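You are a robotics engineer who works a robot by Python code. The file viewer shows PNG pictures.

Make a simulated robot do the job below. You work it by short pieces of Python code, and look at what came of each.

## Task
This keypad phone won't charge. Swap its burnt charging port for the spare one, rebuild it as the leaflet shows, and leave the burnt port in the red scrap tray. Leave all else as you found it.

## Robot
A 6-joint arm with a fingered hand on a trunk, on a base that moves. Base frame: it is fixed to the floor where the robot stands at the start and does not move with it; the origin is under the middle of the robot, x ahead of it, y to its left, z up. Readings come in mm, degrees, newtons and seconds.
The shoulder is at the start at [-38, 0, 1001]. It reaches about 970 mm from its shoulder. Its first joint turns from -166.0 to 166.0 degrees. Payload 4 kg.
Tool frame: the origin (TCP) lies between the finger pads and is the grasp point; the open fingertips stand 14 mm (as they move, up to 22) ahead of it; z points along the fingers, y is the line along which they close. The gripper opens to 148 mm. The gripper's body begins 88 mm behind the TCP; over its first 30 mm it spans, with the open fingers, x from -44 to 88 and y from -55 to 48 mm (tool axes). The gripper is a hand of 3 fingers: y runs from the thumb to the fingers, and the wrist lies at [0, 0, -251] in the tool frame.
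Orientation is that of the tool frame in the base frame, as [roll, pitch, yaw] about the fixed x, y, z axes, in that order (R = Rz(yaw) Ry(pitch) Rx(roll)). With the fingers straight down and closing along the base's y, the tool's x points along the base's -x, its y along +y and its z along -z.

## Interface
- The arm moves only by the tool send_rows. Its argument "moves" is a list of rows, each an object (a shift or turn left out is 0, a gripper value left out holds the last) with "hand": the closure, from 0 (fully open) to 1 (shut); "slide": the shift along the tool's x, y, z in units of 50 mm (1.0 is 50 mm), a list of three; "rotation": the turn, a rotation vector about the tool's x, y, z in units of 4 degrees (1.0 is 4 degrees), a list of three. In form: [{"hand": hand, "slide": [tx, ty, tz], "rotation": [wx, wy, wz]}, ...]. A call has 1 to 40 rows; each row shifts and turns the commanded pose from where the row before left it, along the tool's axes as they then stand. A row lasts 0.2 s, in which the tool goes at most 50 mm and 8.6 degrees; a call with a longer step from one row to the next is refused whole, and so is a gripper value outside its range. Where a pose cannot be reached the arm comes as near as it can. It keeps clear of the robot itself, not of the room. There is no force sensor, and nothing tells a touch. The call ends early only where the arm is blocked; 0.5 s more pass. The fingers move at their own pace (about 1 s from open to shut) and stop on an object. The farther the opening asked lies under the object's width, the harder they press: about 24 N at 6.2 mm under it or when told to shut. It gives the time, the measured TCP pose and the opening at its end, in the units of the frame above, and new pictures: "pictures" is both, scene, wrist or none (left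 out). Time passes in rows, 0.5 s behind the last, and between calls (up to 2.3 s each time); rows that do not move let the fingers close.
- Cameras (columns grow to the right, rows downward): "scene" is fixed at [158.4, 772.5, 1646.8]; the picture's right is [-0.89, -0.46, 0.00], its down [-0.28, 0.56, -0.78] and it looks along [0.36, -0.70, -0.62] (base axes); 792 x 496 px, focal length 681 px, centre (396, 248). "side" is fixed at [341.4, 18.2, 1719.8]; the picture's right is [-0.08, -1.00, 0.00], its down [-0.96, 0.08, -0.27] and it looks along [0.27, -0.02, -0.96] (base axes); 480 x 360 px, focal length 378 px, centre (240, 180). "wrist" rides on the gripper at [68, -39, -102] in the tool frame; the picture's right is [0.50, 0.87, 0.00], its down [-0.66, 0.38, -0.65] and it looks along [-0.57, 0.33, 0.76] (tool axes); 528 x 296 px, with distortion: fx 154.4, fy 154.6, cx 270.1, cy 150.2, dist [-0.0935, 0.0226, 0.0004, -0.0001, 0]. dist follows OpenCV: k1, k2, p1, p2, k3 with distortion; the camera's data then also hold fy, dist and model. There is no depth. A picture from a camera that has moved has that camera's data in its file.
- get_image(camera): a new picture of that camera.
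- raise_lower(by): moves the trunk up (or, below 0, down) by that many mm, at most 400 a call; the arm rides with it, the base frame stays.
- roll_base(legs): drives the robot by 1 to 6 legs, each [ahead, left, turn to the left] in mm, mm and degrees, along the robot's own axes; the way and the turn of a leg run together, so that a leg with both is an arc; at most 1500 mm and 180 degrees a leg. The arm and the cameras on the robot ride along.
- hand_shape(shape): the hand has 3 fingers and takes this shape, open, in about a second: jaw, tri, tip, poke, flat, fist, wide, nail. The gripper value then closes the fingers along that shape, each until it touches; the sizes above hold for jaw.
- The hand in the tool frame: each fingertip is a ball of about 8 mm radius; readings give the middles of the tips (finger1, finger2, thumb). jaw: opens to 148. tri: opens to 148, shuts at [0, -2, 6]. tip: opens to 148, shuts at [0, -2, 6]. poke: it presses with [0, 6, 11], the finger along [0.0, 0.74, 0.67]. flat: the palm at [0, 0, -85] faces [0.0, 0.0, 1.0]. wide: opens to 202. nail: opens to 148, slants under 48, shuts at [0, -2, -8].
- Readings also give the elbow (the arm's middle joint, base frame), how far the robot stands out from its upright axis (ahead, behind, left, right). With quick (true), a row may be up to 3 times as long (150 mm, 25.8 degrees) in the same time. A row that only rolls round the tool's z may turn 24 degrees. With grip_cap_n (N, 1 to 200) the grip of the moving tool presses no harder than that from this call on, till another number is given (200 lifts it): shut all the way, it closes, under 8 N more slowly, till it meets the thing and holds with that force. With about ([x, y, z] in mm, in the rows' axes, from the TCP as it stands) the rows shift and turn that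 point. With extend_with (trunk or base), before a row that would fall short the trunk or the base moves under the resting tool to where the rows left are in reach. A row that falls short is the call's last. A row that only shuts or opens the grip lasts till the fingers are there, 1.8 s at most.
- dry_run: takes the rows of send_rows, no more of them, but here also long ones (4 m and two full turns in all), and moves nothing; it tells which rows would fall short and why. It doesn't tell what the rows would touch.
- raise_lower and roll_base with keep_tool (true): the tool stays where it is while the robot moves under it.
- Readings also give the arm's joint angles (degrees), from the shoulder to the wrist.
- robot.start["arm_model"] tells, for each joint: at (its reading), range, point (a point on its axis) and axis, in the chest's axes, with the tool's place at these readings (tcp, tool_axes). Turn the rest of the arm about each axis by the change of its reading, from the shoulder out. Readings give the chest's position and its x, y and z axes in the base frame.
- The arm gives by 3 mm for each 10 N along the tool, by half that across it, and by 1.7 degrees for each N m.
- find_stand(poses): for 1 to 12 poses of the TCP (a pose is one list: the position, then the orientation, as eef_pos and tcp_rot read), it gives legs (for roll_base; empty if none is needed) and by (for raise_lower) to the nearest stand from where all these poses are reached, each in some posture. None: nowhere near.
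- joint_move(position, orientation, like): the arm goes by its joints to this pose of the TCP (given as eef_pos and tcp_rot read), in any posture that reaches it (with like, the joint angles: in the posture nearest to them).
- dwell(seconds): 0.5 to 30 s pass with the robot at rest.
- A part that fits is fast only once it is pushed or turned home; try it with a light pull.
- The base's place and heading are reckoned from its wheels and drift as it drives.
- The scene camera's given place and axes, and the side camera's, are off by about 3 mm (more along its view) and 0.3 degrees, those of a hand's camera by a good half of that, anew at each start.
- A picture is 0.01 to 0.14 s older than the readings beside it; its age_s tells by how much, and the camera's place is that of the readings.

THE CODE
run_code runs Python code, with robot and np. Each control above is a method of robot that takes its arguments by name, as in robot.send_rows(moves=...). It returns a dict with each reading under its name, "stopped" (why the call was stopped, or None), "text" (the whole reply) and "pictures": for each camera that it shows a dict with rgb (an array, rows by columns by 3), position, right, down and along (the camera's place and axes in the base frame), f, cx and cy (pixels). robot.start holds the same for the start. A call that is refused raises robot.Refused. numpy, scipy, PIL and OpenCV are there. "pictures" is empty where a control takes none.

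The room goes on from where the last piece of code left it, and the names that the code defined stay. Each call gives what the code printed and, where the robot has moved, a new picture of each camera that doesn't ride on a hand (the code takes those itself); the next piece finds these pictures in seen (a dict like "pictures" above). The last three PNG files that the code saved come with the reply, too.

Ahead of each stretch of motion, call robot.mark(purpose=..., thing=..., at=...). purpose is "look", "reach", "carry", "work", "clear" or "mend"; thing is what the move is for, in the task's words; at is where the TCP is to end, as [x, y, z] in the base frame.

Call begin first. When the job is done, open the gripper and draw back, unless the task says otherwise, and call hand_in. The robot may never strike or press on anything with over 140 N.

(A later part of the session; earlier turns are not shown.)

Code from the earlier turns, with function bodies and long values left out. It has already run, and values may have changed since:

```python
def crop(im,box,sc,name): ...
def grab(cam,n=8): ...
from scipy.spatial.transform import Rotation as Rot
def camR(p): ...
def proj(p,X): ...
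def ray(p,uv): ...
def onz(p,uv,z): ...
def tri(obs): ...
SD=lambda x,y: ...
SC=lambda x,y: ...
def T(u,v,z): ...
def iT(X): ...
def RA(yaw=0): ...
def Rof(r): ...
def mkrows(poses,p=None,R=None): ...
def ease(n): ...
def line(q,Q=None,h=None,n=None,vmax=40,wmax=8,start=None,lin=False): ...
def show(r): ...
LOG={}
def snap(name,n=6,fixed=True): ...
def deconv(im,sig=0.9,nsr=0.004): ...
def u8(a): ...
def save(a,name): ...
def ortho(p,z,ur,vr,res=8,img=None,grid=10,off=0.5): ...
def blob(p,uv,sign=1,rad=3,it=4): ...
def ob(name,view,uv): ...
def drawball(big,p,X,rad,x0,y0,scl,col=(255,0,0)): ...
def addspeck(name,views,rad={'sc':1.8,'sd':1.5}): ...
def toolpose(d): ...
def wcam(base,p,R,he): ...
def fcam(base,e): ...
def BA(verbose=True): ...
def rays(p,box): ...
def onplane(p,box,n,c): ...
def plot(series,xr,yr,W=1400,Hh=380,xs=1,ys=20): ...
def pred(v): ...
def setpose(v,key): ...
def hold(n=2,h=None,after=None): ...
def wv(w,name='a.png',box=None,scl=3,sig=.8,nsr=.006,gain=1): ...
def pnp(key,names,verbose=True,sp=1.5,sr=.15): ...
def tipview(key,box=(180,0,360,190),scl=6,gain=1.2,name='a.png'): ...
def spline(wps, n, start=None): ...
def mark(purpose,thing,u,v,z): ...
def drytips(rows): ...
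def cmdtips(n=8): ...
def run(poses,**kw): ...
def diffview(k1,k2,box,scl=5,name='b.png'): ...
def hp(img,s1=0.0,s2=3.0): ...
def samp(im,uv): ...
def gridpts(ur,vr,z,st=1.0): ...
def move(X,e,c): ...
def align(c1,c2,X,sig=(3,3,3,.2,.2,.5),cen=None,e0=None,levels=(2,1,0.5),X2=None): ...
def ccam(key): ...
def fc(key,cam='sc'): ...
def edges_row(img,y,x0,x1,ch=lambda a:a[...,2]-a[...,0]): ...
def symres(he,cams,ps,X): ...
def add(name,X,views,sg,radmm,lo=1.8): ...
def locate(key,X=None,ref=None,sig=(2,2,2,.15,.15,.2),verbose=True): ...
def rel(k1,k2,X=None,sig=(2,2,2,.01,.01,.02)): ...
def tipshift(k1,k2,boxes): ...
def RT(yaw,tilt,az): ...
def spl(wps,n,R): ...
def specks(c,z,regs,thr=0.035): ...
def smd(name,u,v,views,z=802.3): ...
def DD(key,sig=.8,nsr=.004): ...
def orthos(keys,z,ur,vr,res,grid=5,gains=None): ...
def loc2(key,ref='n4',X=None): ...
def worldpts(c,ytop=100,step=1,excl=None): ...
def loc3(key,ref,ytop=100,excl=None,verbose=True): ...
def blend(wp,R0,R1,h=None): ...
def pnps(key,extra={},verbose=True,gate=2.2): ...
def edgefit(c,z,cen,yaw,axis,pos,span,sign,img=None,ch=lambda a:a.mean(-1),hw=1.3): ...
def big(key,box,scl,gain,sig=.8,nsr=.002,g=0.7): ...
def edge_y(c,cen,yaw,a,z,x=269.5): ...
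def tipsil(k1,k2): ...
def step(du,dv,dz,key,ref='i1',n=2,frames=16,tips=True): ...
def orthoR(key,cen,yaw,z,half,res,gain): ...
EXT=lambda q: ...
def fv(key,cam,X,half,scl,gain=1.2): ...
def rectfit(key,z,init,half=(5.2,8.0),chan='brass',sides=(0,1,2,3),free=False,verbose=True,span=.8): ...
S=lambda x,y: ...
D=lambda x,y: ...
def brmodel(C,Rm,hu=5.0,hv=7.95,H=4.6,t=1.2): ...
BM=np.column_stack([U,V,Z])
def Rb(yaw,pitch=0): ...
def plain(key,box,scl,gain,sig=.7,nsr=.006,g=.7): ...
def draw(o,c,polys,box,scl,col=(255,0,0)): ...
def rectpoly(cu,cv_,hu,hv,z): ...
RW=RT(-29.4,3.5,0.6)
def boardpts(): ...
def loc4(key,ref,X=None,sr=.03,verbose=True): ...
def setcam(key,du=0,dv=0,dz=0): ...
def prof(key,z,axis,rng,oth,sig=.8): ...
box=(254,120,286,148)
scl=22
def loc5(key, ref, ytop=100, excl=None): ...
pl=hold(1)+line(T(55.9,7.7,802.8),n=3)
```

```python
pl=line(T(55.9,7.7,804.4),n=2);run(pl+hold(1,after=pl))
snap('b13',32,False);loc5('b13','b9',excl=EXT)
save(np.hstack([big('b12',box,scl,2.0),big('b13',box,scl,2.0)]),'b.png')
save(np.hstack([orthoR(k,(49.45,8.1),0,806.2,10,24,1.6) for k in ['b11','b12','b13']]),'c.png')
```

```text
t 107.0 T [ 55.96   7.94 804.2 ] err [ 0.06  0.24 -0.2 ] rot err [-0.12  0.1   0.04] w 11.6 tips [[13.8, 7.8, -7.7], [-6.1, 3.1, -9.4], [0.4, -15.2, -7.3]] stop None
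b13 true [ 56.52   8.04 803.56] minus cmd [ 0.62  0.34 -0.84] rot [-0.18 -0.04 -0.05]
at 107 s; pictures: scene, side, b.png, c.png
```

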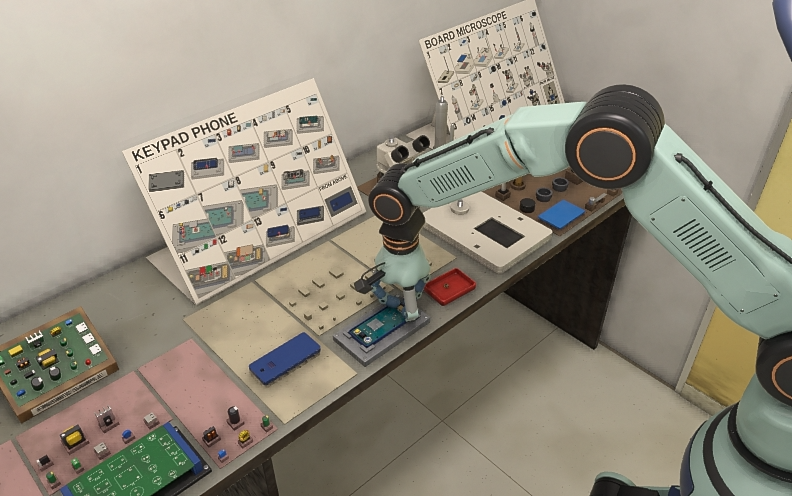

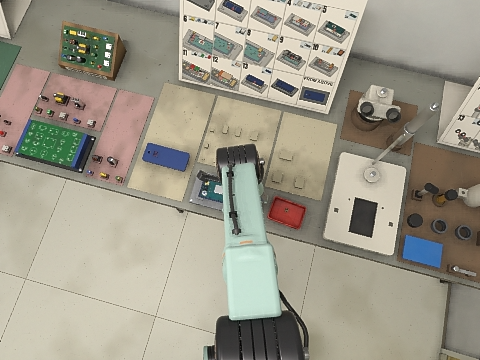

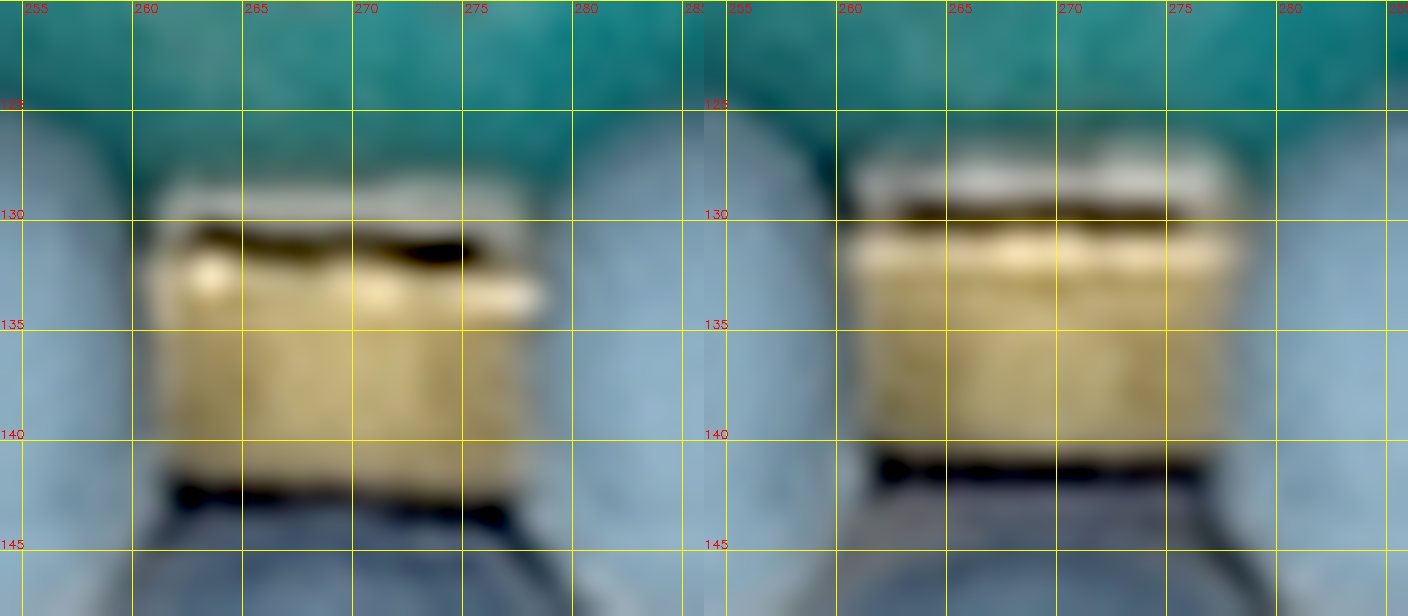

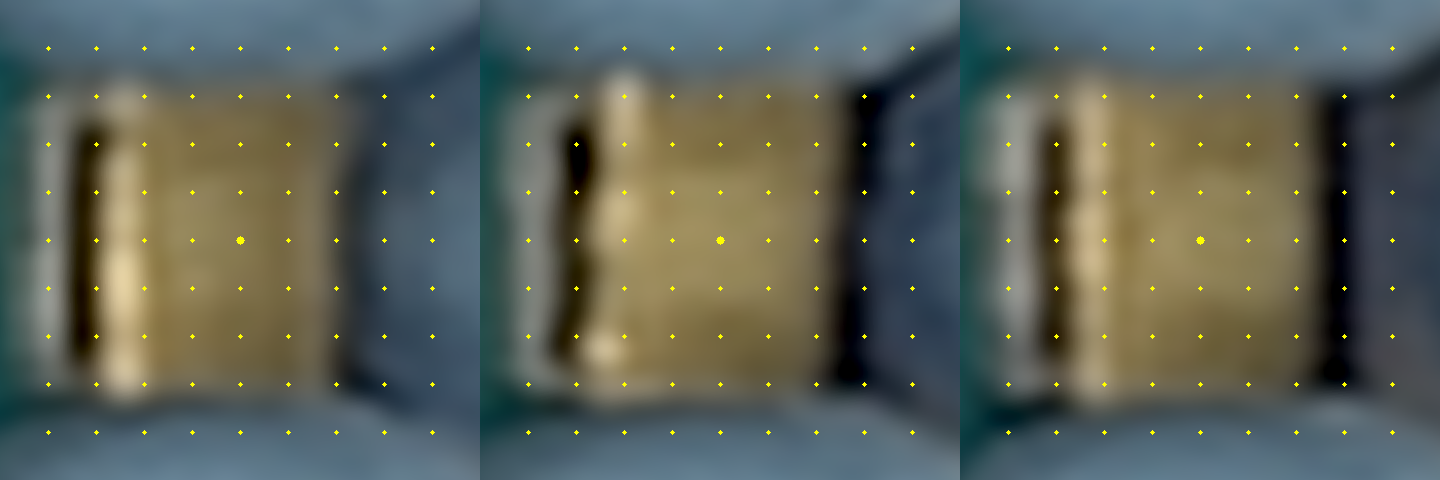

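```python
mark('work','port bracket',55.9,7.7,801.0)
pl=line(T(55.9,7.7,801.0),n=2);run(pl+hold(1,after=pl),grip_cap_n=1)
run(hold(1,h=1.0)+hold(2),grip_cap_n=2.5)
snap('b14',32,False);loc5('b14','b9',excl=EXT)
pl=line(T(55.9,7.7,802.9),n=3);run(pl+hold(1,after=pl))
snap('b15',32,False);loc5('b15','b9',excl=EXT)
save(np.hstack([big('b14',box,scl,2.0),big('b15',box,scl,2.0)]),'b.png')
save(np.hstack([orthoR(k,(49.45,8.1),0,806.2,10,24,1.6) for k in ['b13','b14','b15']]),'c.png')
```

```text
t 107.8 T [ 56.25   7.72 800.8 ] err [ 0.35  0.02 -0.2 ] rot err [-0.12  0.1  -0.06] w 12.0 tips [[13.8, 8.9, -8.6], [-6.1, 3.1, -9.4], [0.4, -15.2, -7.3]] stop None
t 108.5 T [ 56.19   7.59 800.7 ] err [ 0.29 -0.11 -0.3 ] rot err [-0.12  0.1  -0.06] w 12.0 tips [[13.8, 8.9, -8.6], [-4.2, 3.2, -11.1], [0.4, -15.2, -7.3]] stop None
b14 true [ 56.29   7.73 801.15] minus cmd [0.39 0.03 0.15] rot [-0.05  0.14  0.  ]
t 109.4 T [ 56.06   7.65 802.  ] err [ 0.16 -0.05 -0.9 ] rot err [-0.08 -0.04 -0.06] w 11.6 tips [[13.8, 8.9, -8.6], [-4.2, 3.2, -11.1], [0.4, -15.2, -7.3]] stop None
b15 true [ 56.27   7.6  801.79] minus cmd [ 0.37 -0.1  -1.11] rot [-0.11  0.08 -0.01]
at 109 s; pictures: scene, side, b.png, c.png
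```

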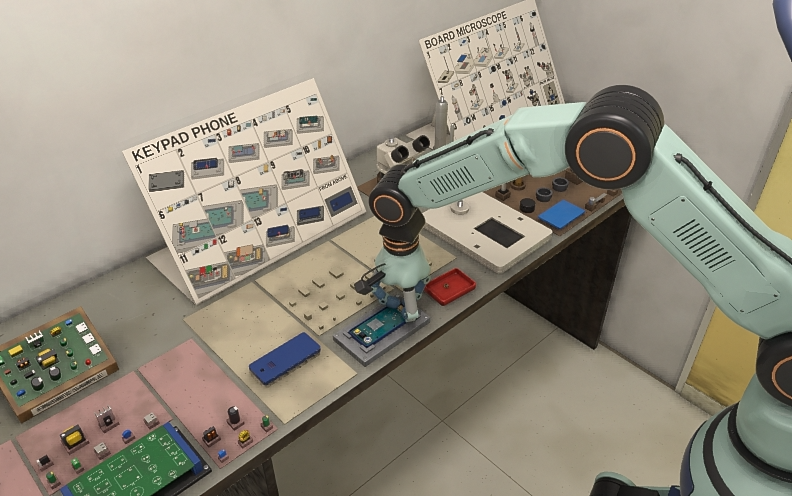

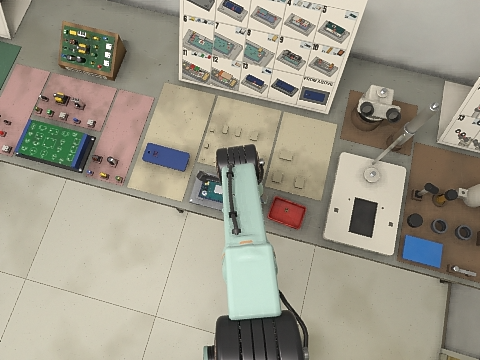

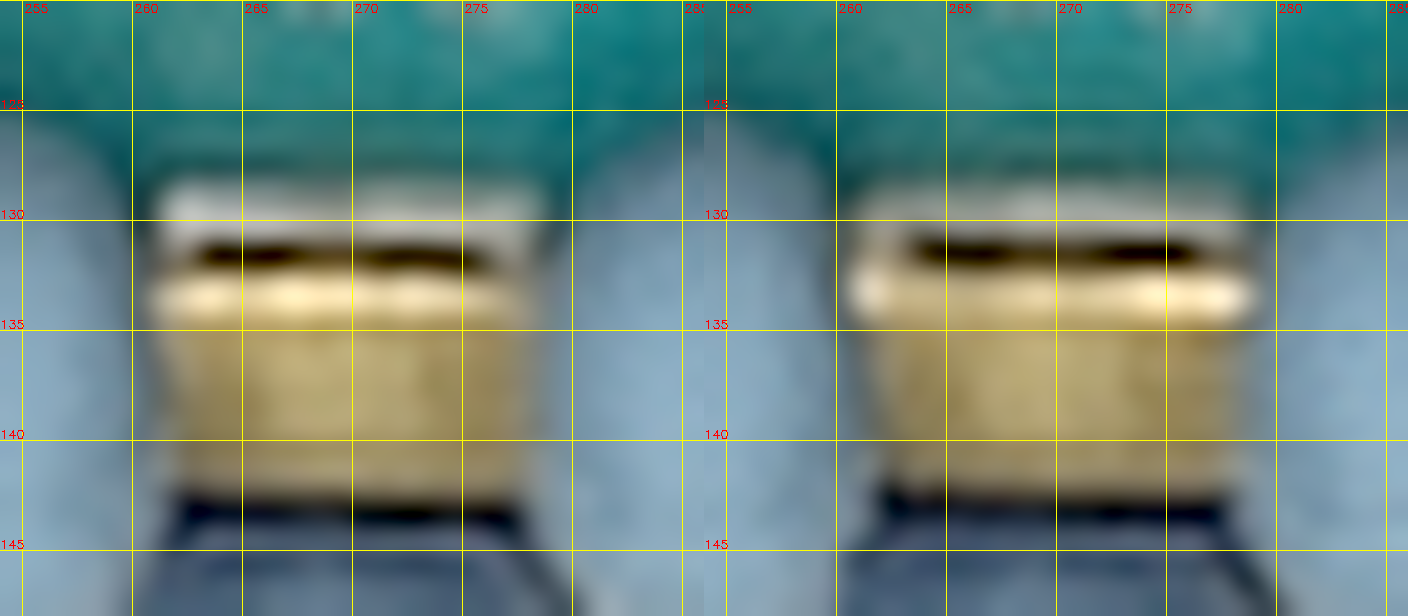

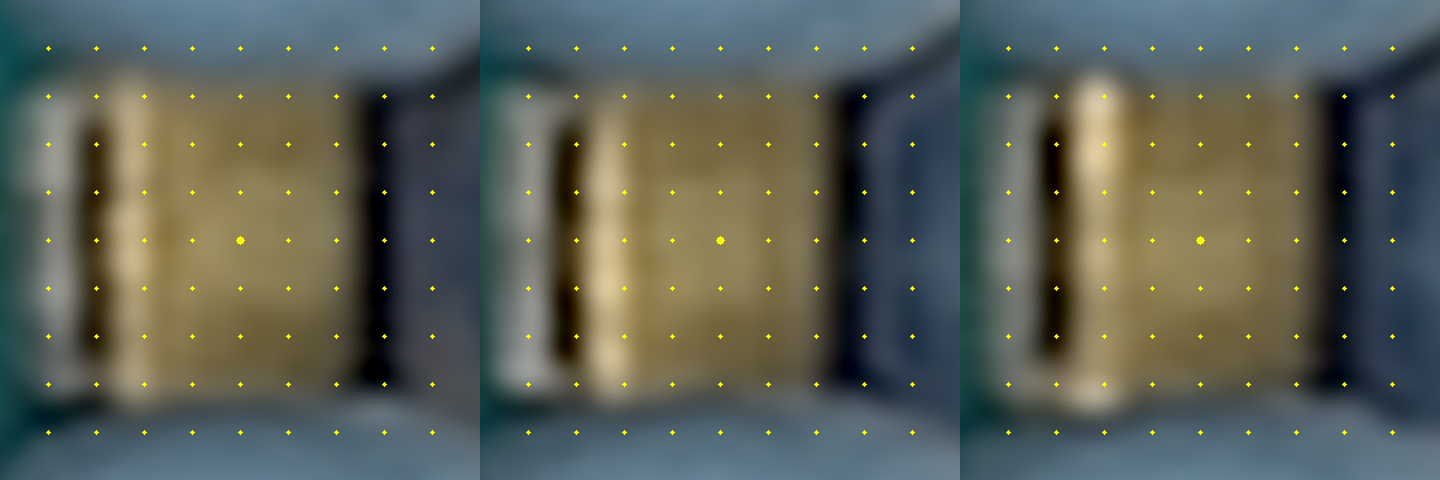

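```python
pl=line(T(55.9,7.7,804.2),n=2);run(pl+hold(1,after=pl))
snap('b16',32,False);loc5('b16','b9',excl=EXT)
save(np.hstack([big('b15',box,scl,2.0),big('b16',box,scl,2.0)]),'b.png')
save(np.hstack([orthoR(k,(49.45,8.1),0,806.2,10,24,1.6) for k in ['b14','b15','b16']]),'c.png')
```

```text
t 110.2 T [ 56.19   7.28 803.  ] err [ 0.29 -0.42 -1.2 ] rot err [-0.08 -0.04 -0.06] w 11.5 tips [[13.8, 8.9, -8.6], [-4.2, 3.2, -11.1], [0.4, -15.2, -7.3]] stop None
b16 true [ 56.2    7.78 802.76] minus cmd [ 0.3   0.08 -1.44] rot [-0.12  0.01 -0.03]
at 110 s; pictures: scene, side, b.png, c.png
```

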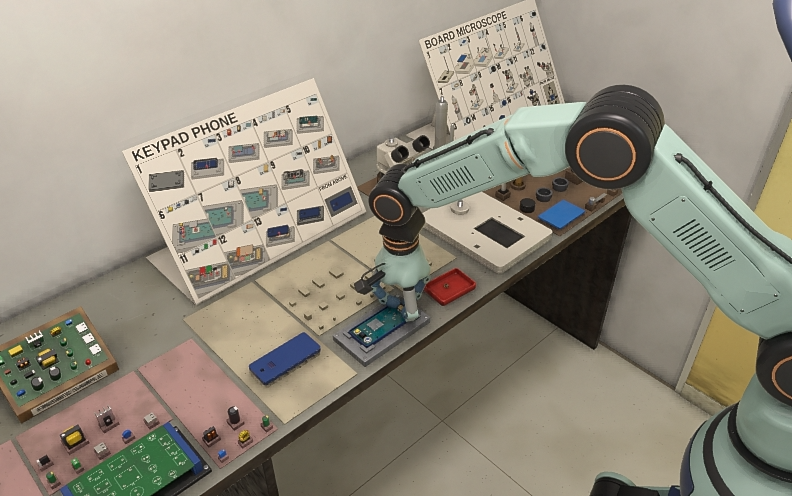

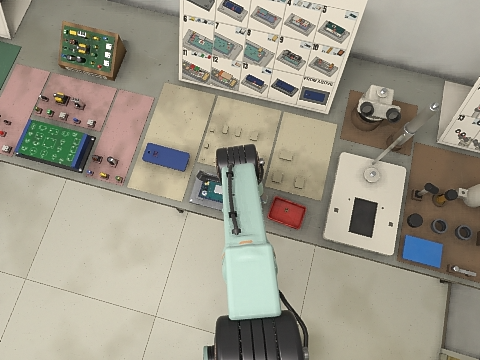

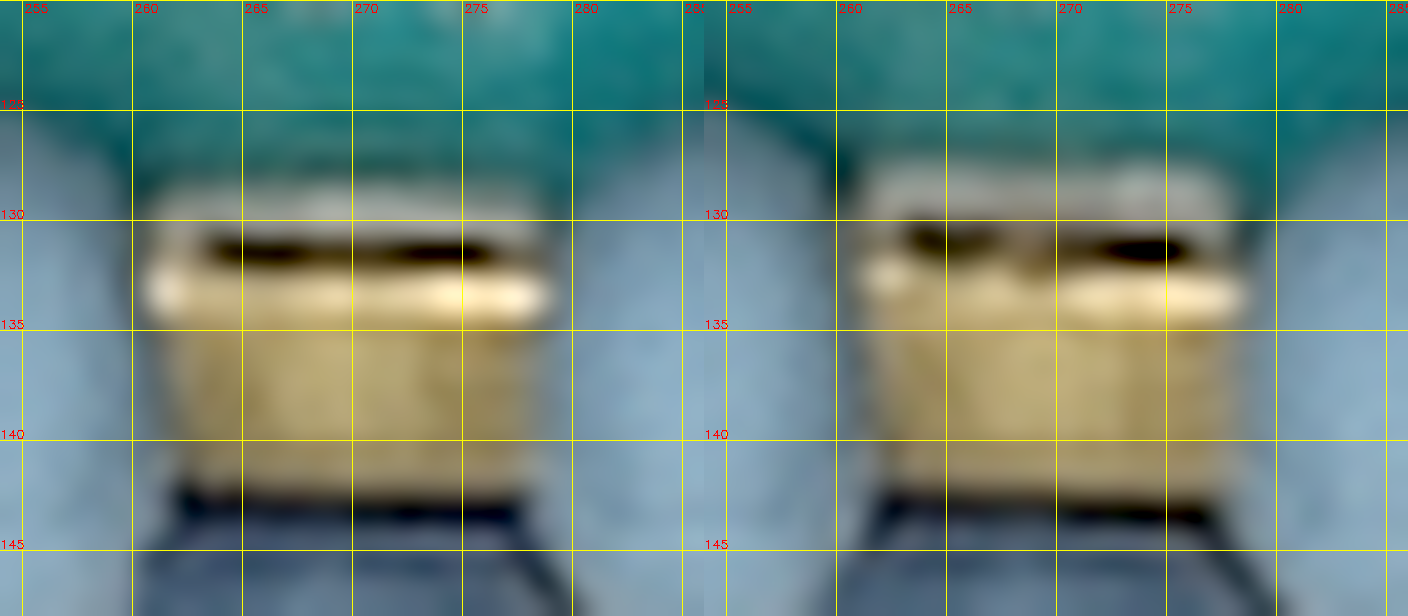

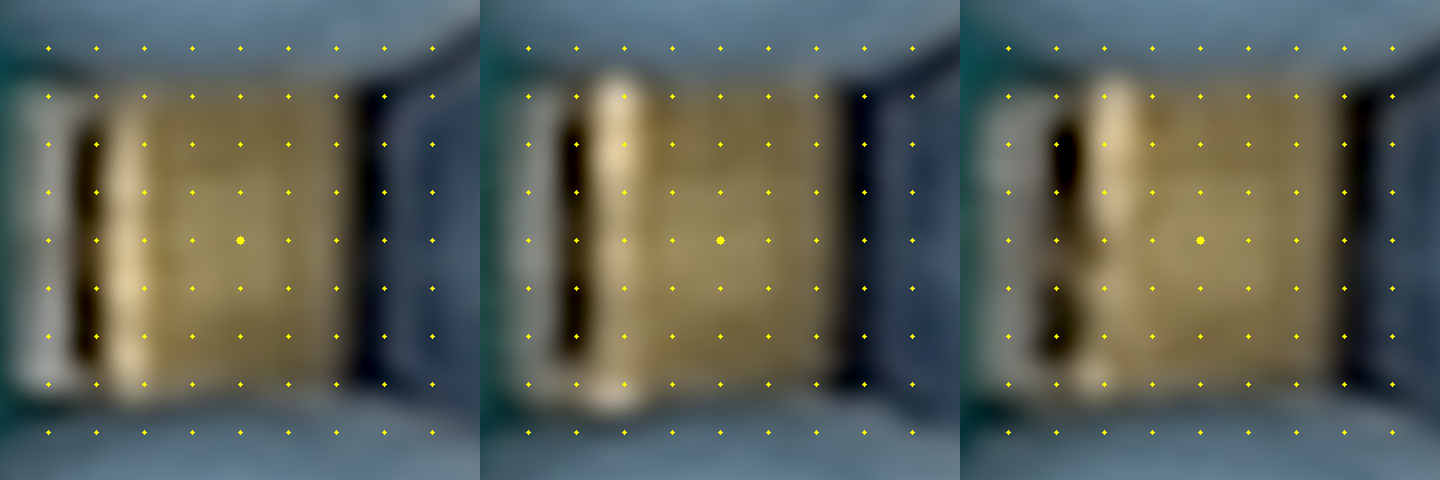

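```python
mark('mend','port bracket',55.9,7.7,812)
pl=line(T(55.9,7.7,805.6),n=2);run(pl+hold(1,after=pl),grip_cap_n=4)
snap('b17',32,False);loc5('b17','b8',excl=EXT);loc5('b17','b9',excl=EXT)
save(np.hstack([big('b16',box,scl,2.0),big('b17',box,scl,2.0)]),'b.png')
save(np.hstack([orthoR(k,(49.45,8.1),0,806.2,10,24,1.6) for k in ['b14','b16','b17']]),'c.png')
```

```text
t 110.8 T [ 55.63   8.56 804.6 ] err [-0.27  0.86 -1.  ] rot err [-0.08 -0.04 -0.06] w 11.3 tips [[12.8, 9.2, -7.9], [-2.3, 2.5, -10.8], [0.4, -15.2, -7.3]] stop None
b17 true [ 56.21   7.62 804.64] minus cmd [ 0.31 -0.08 -0.96] rot [-0.2  -0.06 -0.07]
b17 true [ 56.22   7.61 804.61] minus cmd [ 0.32 -0.09 -0.99] rot [-0.2  -0.06 -0.07]
at 111 s; pictures: scene, side, b.png, c.png
```

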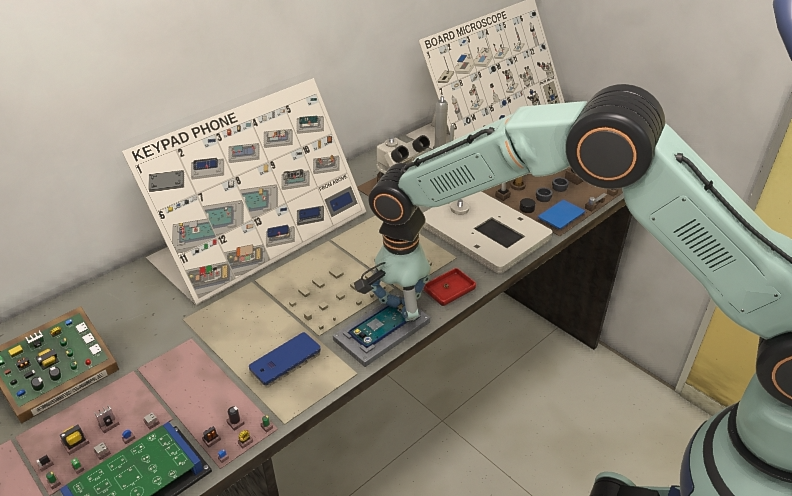

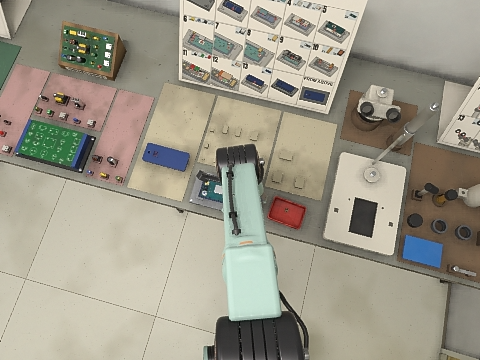

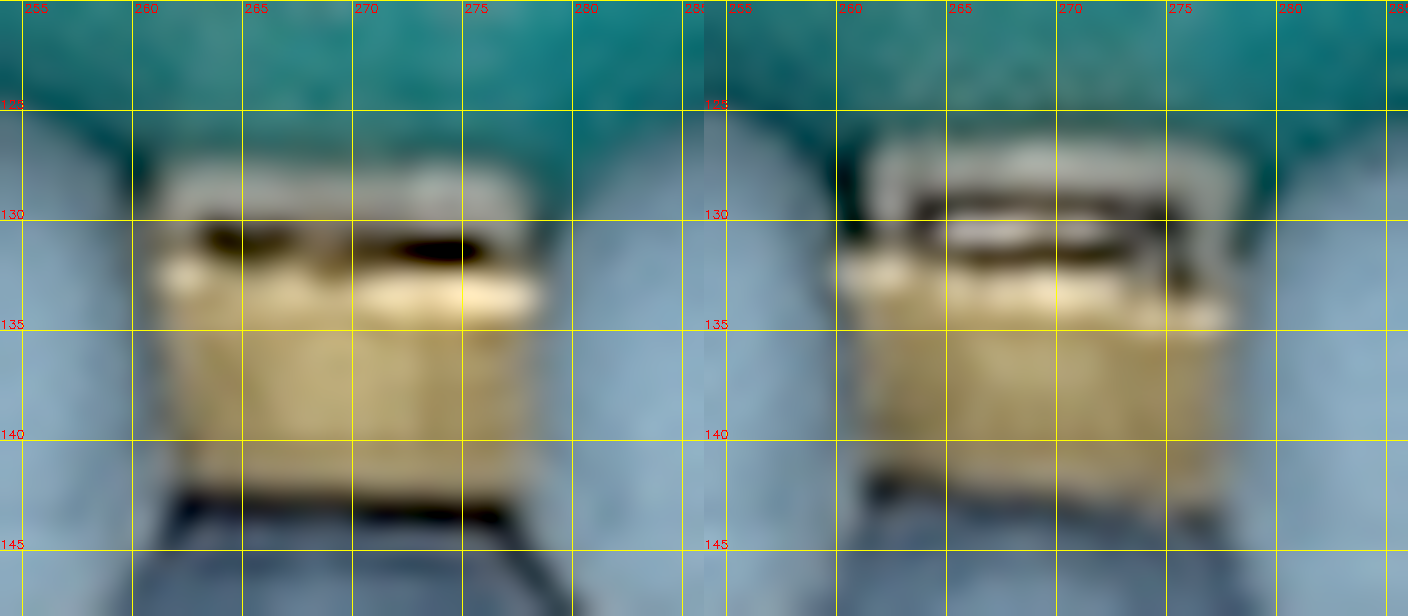

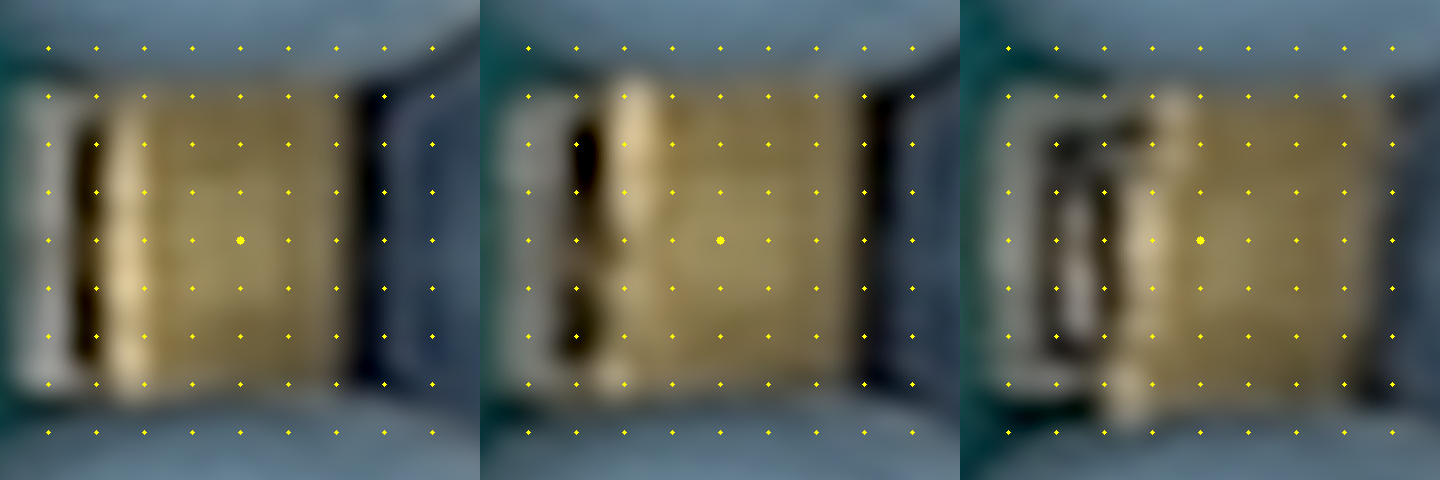

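```python
pl=line(T(55.9,7.7,812),n=3);run(pl+hold(1,after=pl),grip_cap_n=3)
snap('b18',32,False);pnps('b18')
box=(254,118,286,148)
save(np.hstack([big('b17',box,scl,2.0),big('b18',box,scl,2.0)]),'b.png')
LOG['b18']['sc']=grab('scene',16)
save(fv('b18','sc',T(50,8,812),24,16),'c.png')
```

```text
t 111.8 T [ 56.18   7.91 811.5 ] err [ 0.28  0.21 -0.5 ] rot err [-0.08 -0.04 -0.06] w 11.5 tips [[13.2, 7.6, -8.3], [-3.9, 1.9, -9.5], [0.4, -15.2, -7.3]] stop None
b18 true [ 56.35   7.32 811.3 ] minus cmd [ 0.45 -0.38 -0.7  -0.18 -0.04 -0.04] n 26 rms 0.18683022824480403 sd [0.12 0.15 0.36 0.09 0.09 0.04]
at 112 s; pictures: scene, side, b.png, c.png
```

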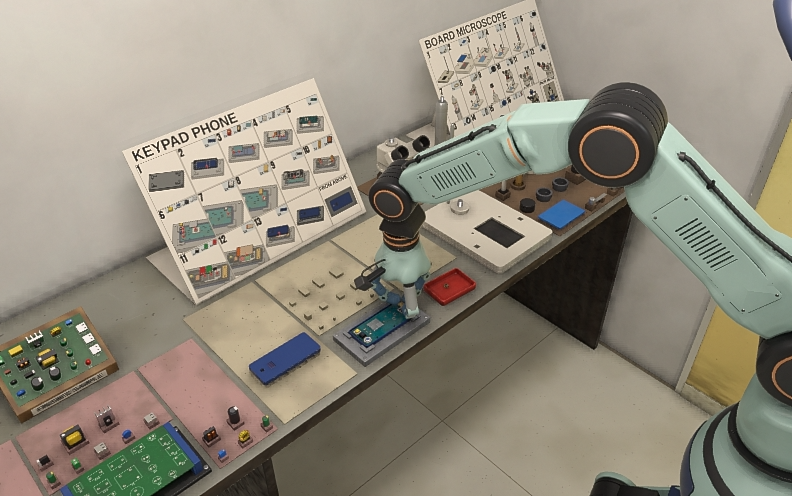

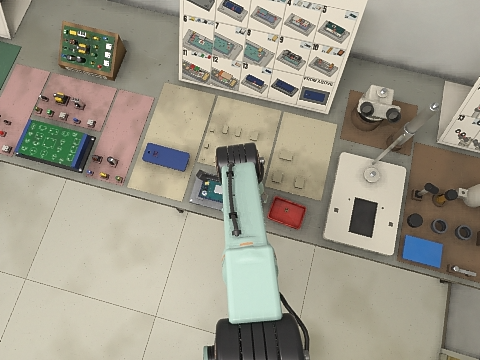

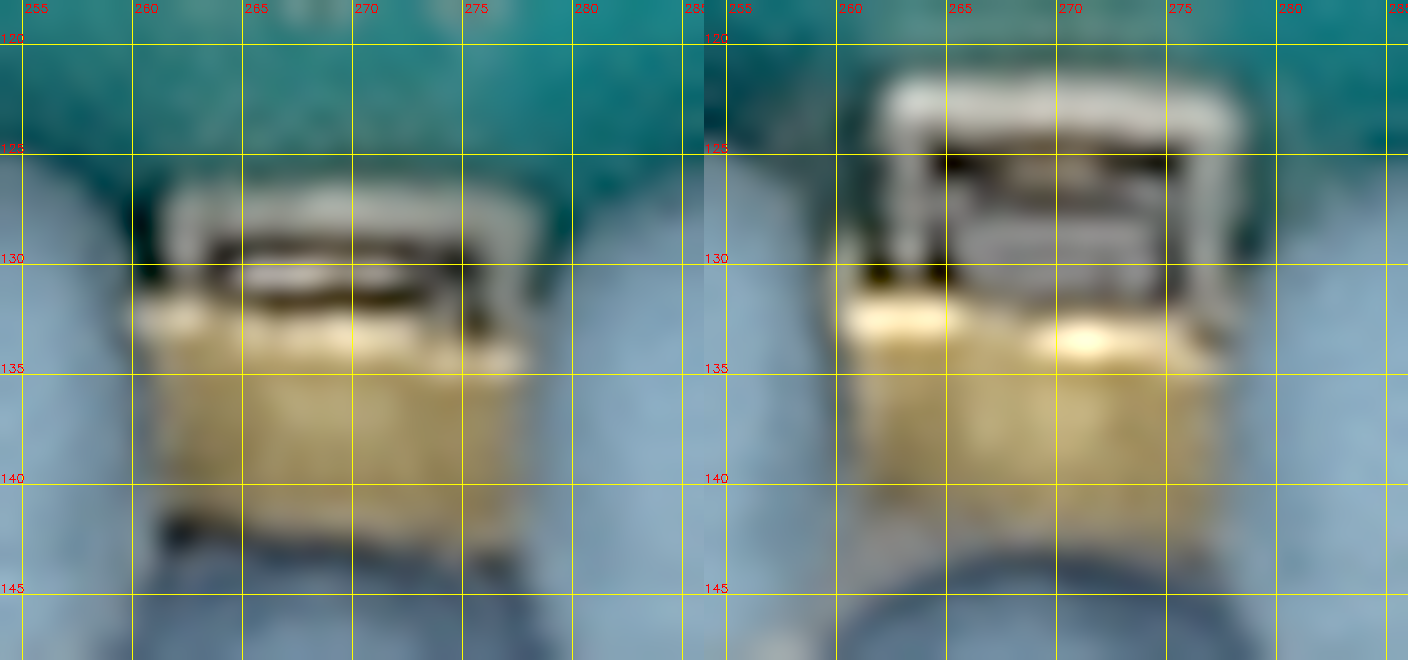

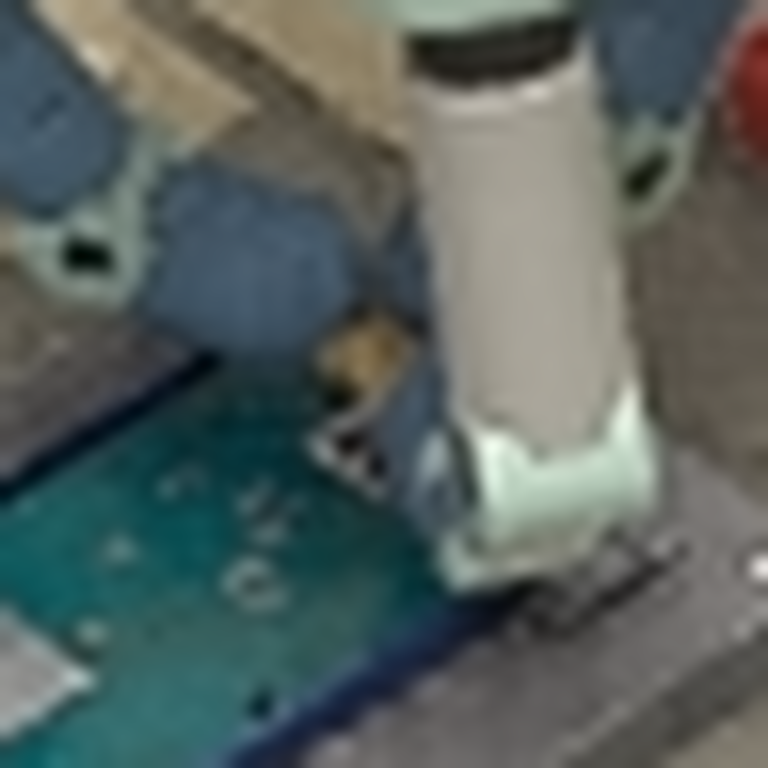

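```python
mark('mend','port bracket',56.3,7.6,801.2)
pl=spl([(56.3,7.6,805),(56.3,7.6,801.3)],6,RW);run(pl+hold(1,after=pl))
snap('b19',32,False);loc5('b19','b9',excl=EXT)
box=(254,120,286,148)
save(np.hstack([big('b14',box,scl,2.0),big('b19',box,scl,2.0)]),'b.png')
save(np.hstack([orthoR(k,(49.45,8.1),0,806.2,10,24,1.6) for k in ['b13','b14','b19']]),'c.png')
```

```text
t 113.3 T [ 57.25   8.18 802.2 ] err [0.95 0.58 0.9 ] rot err [ 0.06  0.   -0.05] w 11.5 tips [[14.0, 9.1, -8.3], [-3.9, 1.9, -9.5], [0.4, -15.2, -7.3]] stop None
b19 true [ 56.45   7.91 801.66] minus cmd [0.15 0.31 0.36] rot [ 0.03  0.13 -0.01]
at 113 s; pictures: scene, side, b.png, c.png
```

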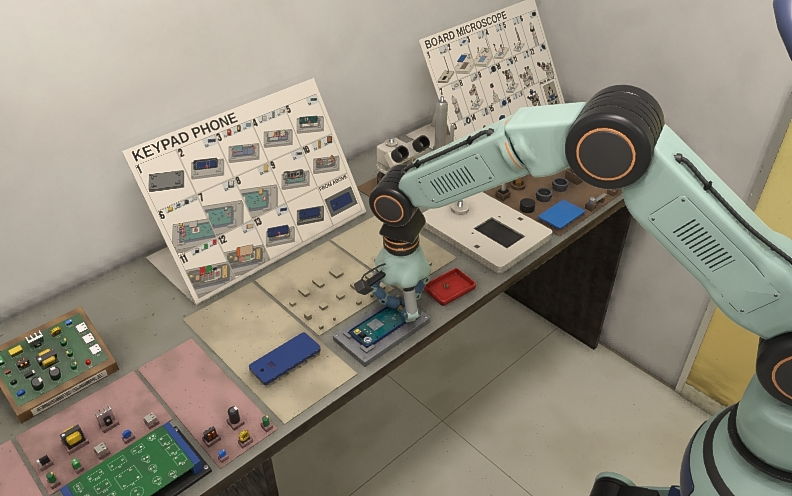

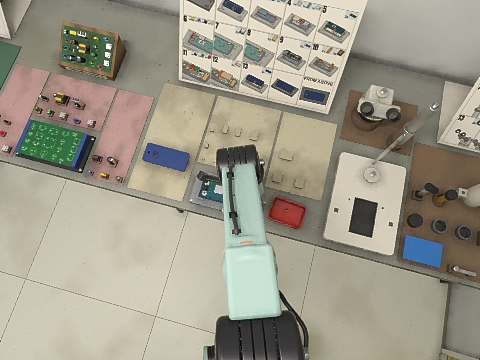

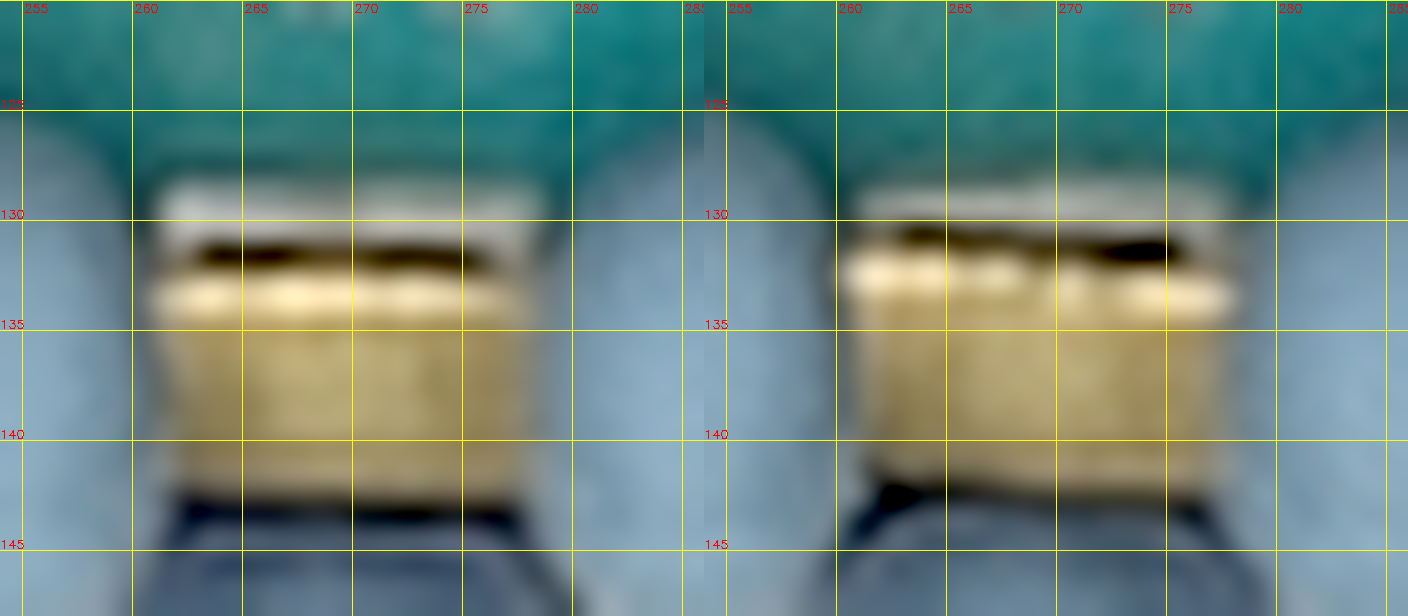

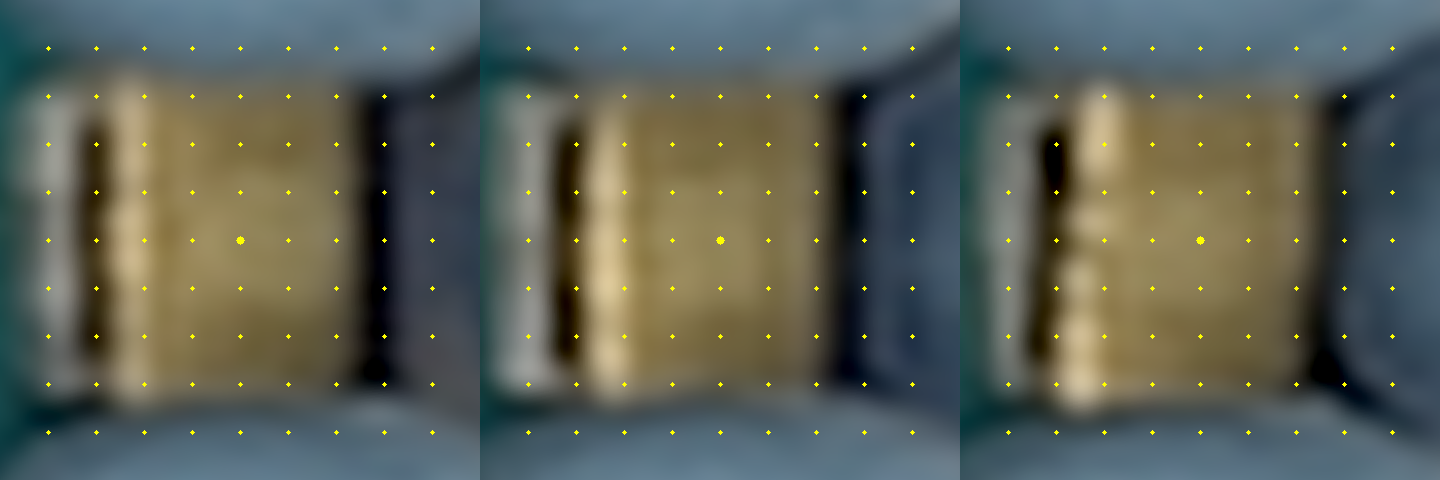

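```python
mark('work','port bracket',56.4,7.7,793.6)
pl=line(T(56.4,7.7,793.6),n=5);run(pl+hold(2,after=pl),grip_cap_n=6)
snap('b20',32,False);loc5('b20','b10',excl=EXT)
save(np.hstack([big('b10',box,scl,2.0),big('b20',box,scl,2.0)]),'b.png')
save(np.hstack([orthoR(k,(49.45,8.1),0,806.2,10,24,1.6) for k in ['b13','b10','b20']]),'c.png')
```

```text
t 114.8 T [ 57.79   8.16 799.1 ] err [1.39 0.46 5.5 ] rot err [0.2  0.26 0.05] w 12.7 tips [[13.0, 8.9, -8.5], [-1.9, 1.5, -11.9], [-0.3, -15.6, -9.7]] stop None
b20 true [ 56.31   7.78 798.57] minus cmd [-0.09  0.08  4.97] rot [0.24 0.46 0.05]
at 115 s; pictures: scene, side, b.png, c.png
```

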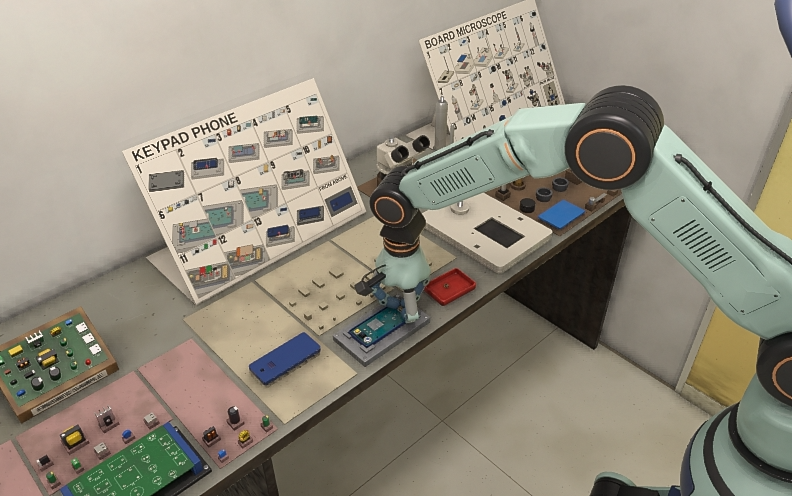

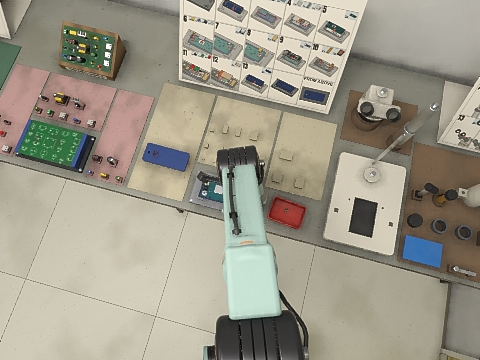

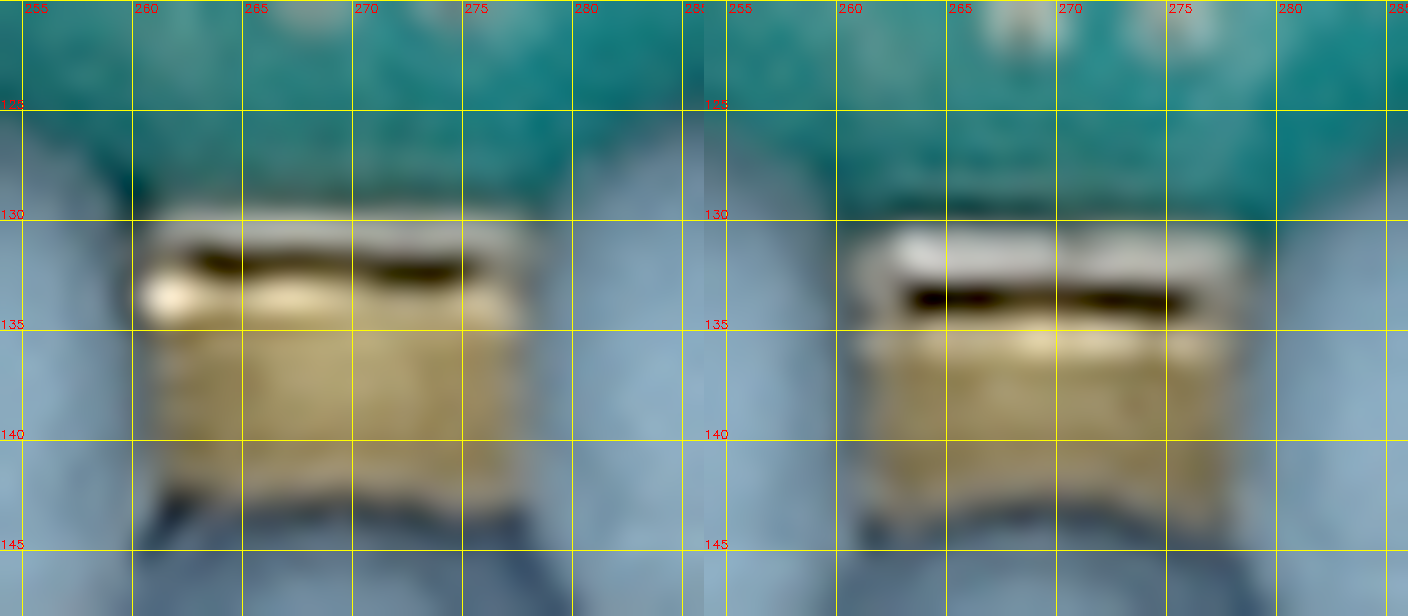

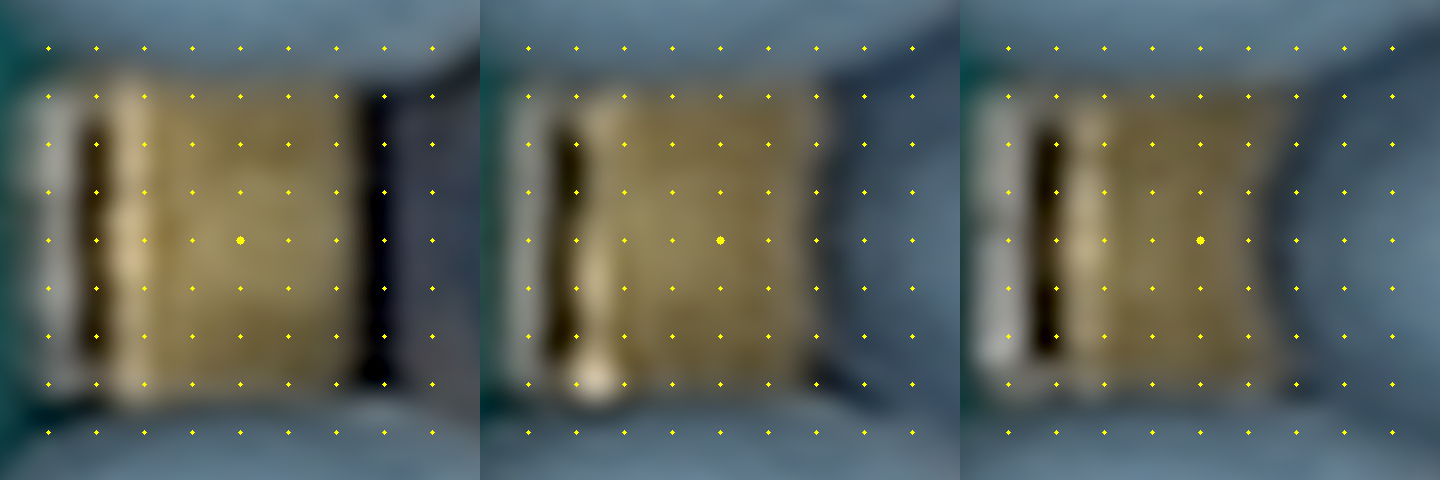

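```python
mark('clear','port bracket',55,7.7,808)
pl=line(T(56.4,7.7,798.2),n=2)+[(T(56.4,7.7,798.6),RW,0.84),(T(56.4,7.7,799.4),RW,0.84)]
pl+=line(T(54.5,7.7,808),n=3,start=(pl[-1][0],RW,0.84))
run(pl+hold(1,after=pl),grip_cap_n=6)
snap('b21',32,False);pnps('b21')
save(np.hstack([orthoR(k,(49.45,8.1),0,806.2,12,24,1.5) for k in ['n4','b21']]),'c.png')
for k in ['n4','n5','b21']: rectfit(k,806.2,(49.5,8.15,0),free=True,chan='lum')
```

```text
t 117.2 T [ 55.62   7.71 807.7 ] err [ 1.12  0.01 -0.3 ] rot err [-0.08 -0.04  0.04] w 22.7 tips [[17.4, 10.0, -8.1], [-15.0, 8.8, -8.4], [0.0, -19.9, -8.3]] stop None
b21 true [ 55.05   7.33 807.51] minus cmd [ 0.55 -0.37 -0.49 -0.16 -0.01 -0.  ] n 26 rms 0.20725721837707894 sd [0.11 0.14 0.37 0.09 0.09 0.04]
n4 [49.56  8.24 -1.36  5.    8.  ] 0.928
n5 [49.4   8.09  0.14  5.    7.92] 0.915
b21 [49.5   8.15  0.    5.2   8.  ] nan
at 117 s; pictures: scene, side, c.png
```

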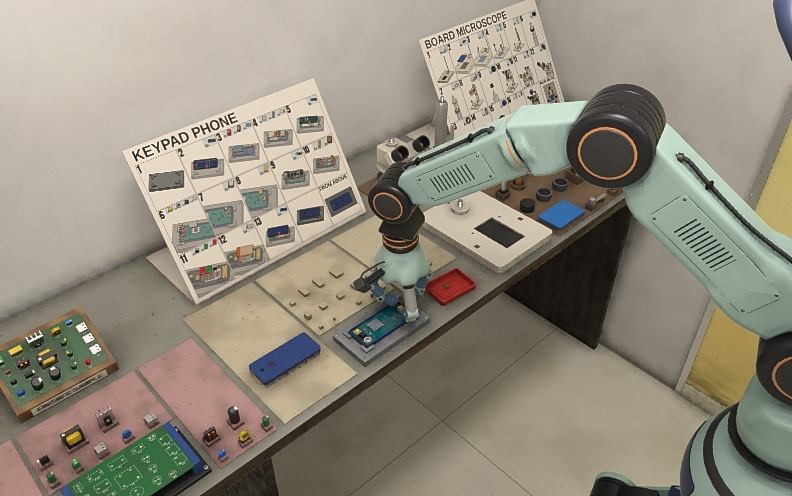

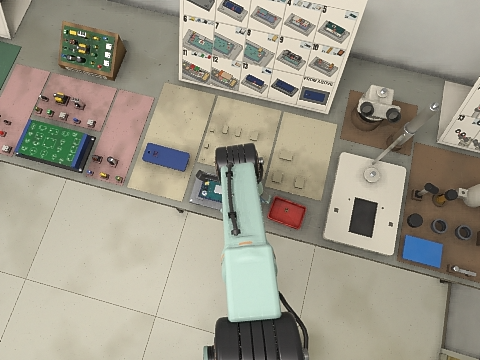

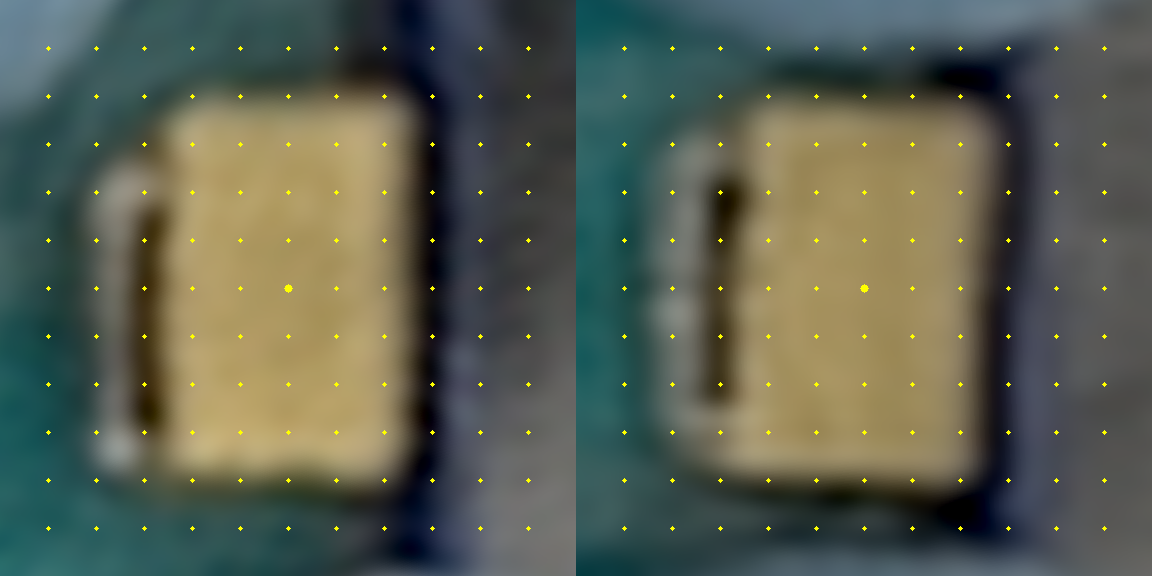

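```python
mark('work','port bracket',53.0,8.1,797)
pl=[(T(53.0,8.1,807.5),RW,1.0)]+hold(1,after=[(T(53.0,8.1,807.5),RW,1.0)])
run(pl,grip_cap_n=10)
pl=line(T(53.0,8.0,797.0),n=5);run(pl+hold(2,after=pl))
snap('b22',24,False);loc5('b22','b9',excl=EXT)
save(big('b22',(250,118,290,155),20,2.0),'b.png')
```

```text
t 118.1 T [ 52.52   9.26 807.7 ] err [-0.48  1.16  0.2 ] rot err [-0.08 -0.04  0.04] w 3.5 tips [[9.1, 4.7, -8.4], [-8.0, 5.4, -7.6], [0.1, -10.2, -8.1]] stop None
t 119.6 T [ 53.67   7.23 803.7 ] err [ 0.67 -0.77  6.7 ] rot err [0.12 0.31 0.04] w 0.1 tips [[5.7, 4.2, -8.7], [-4.4, 2.9, -7.9], [-0.1, -6.3, -7.8]] stop None
b22 true [ 52.7    7.96 804.06] minus cmd [-0.3  -0.04  7.06] rot [ 0.11  0.15 -0.16]
at 120 s; pictures: scene, side, b.png
```

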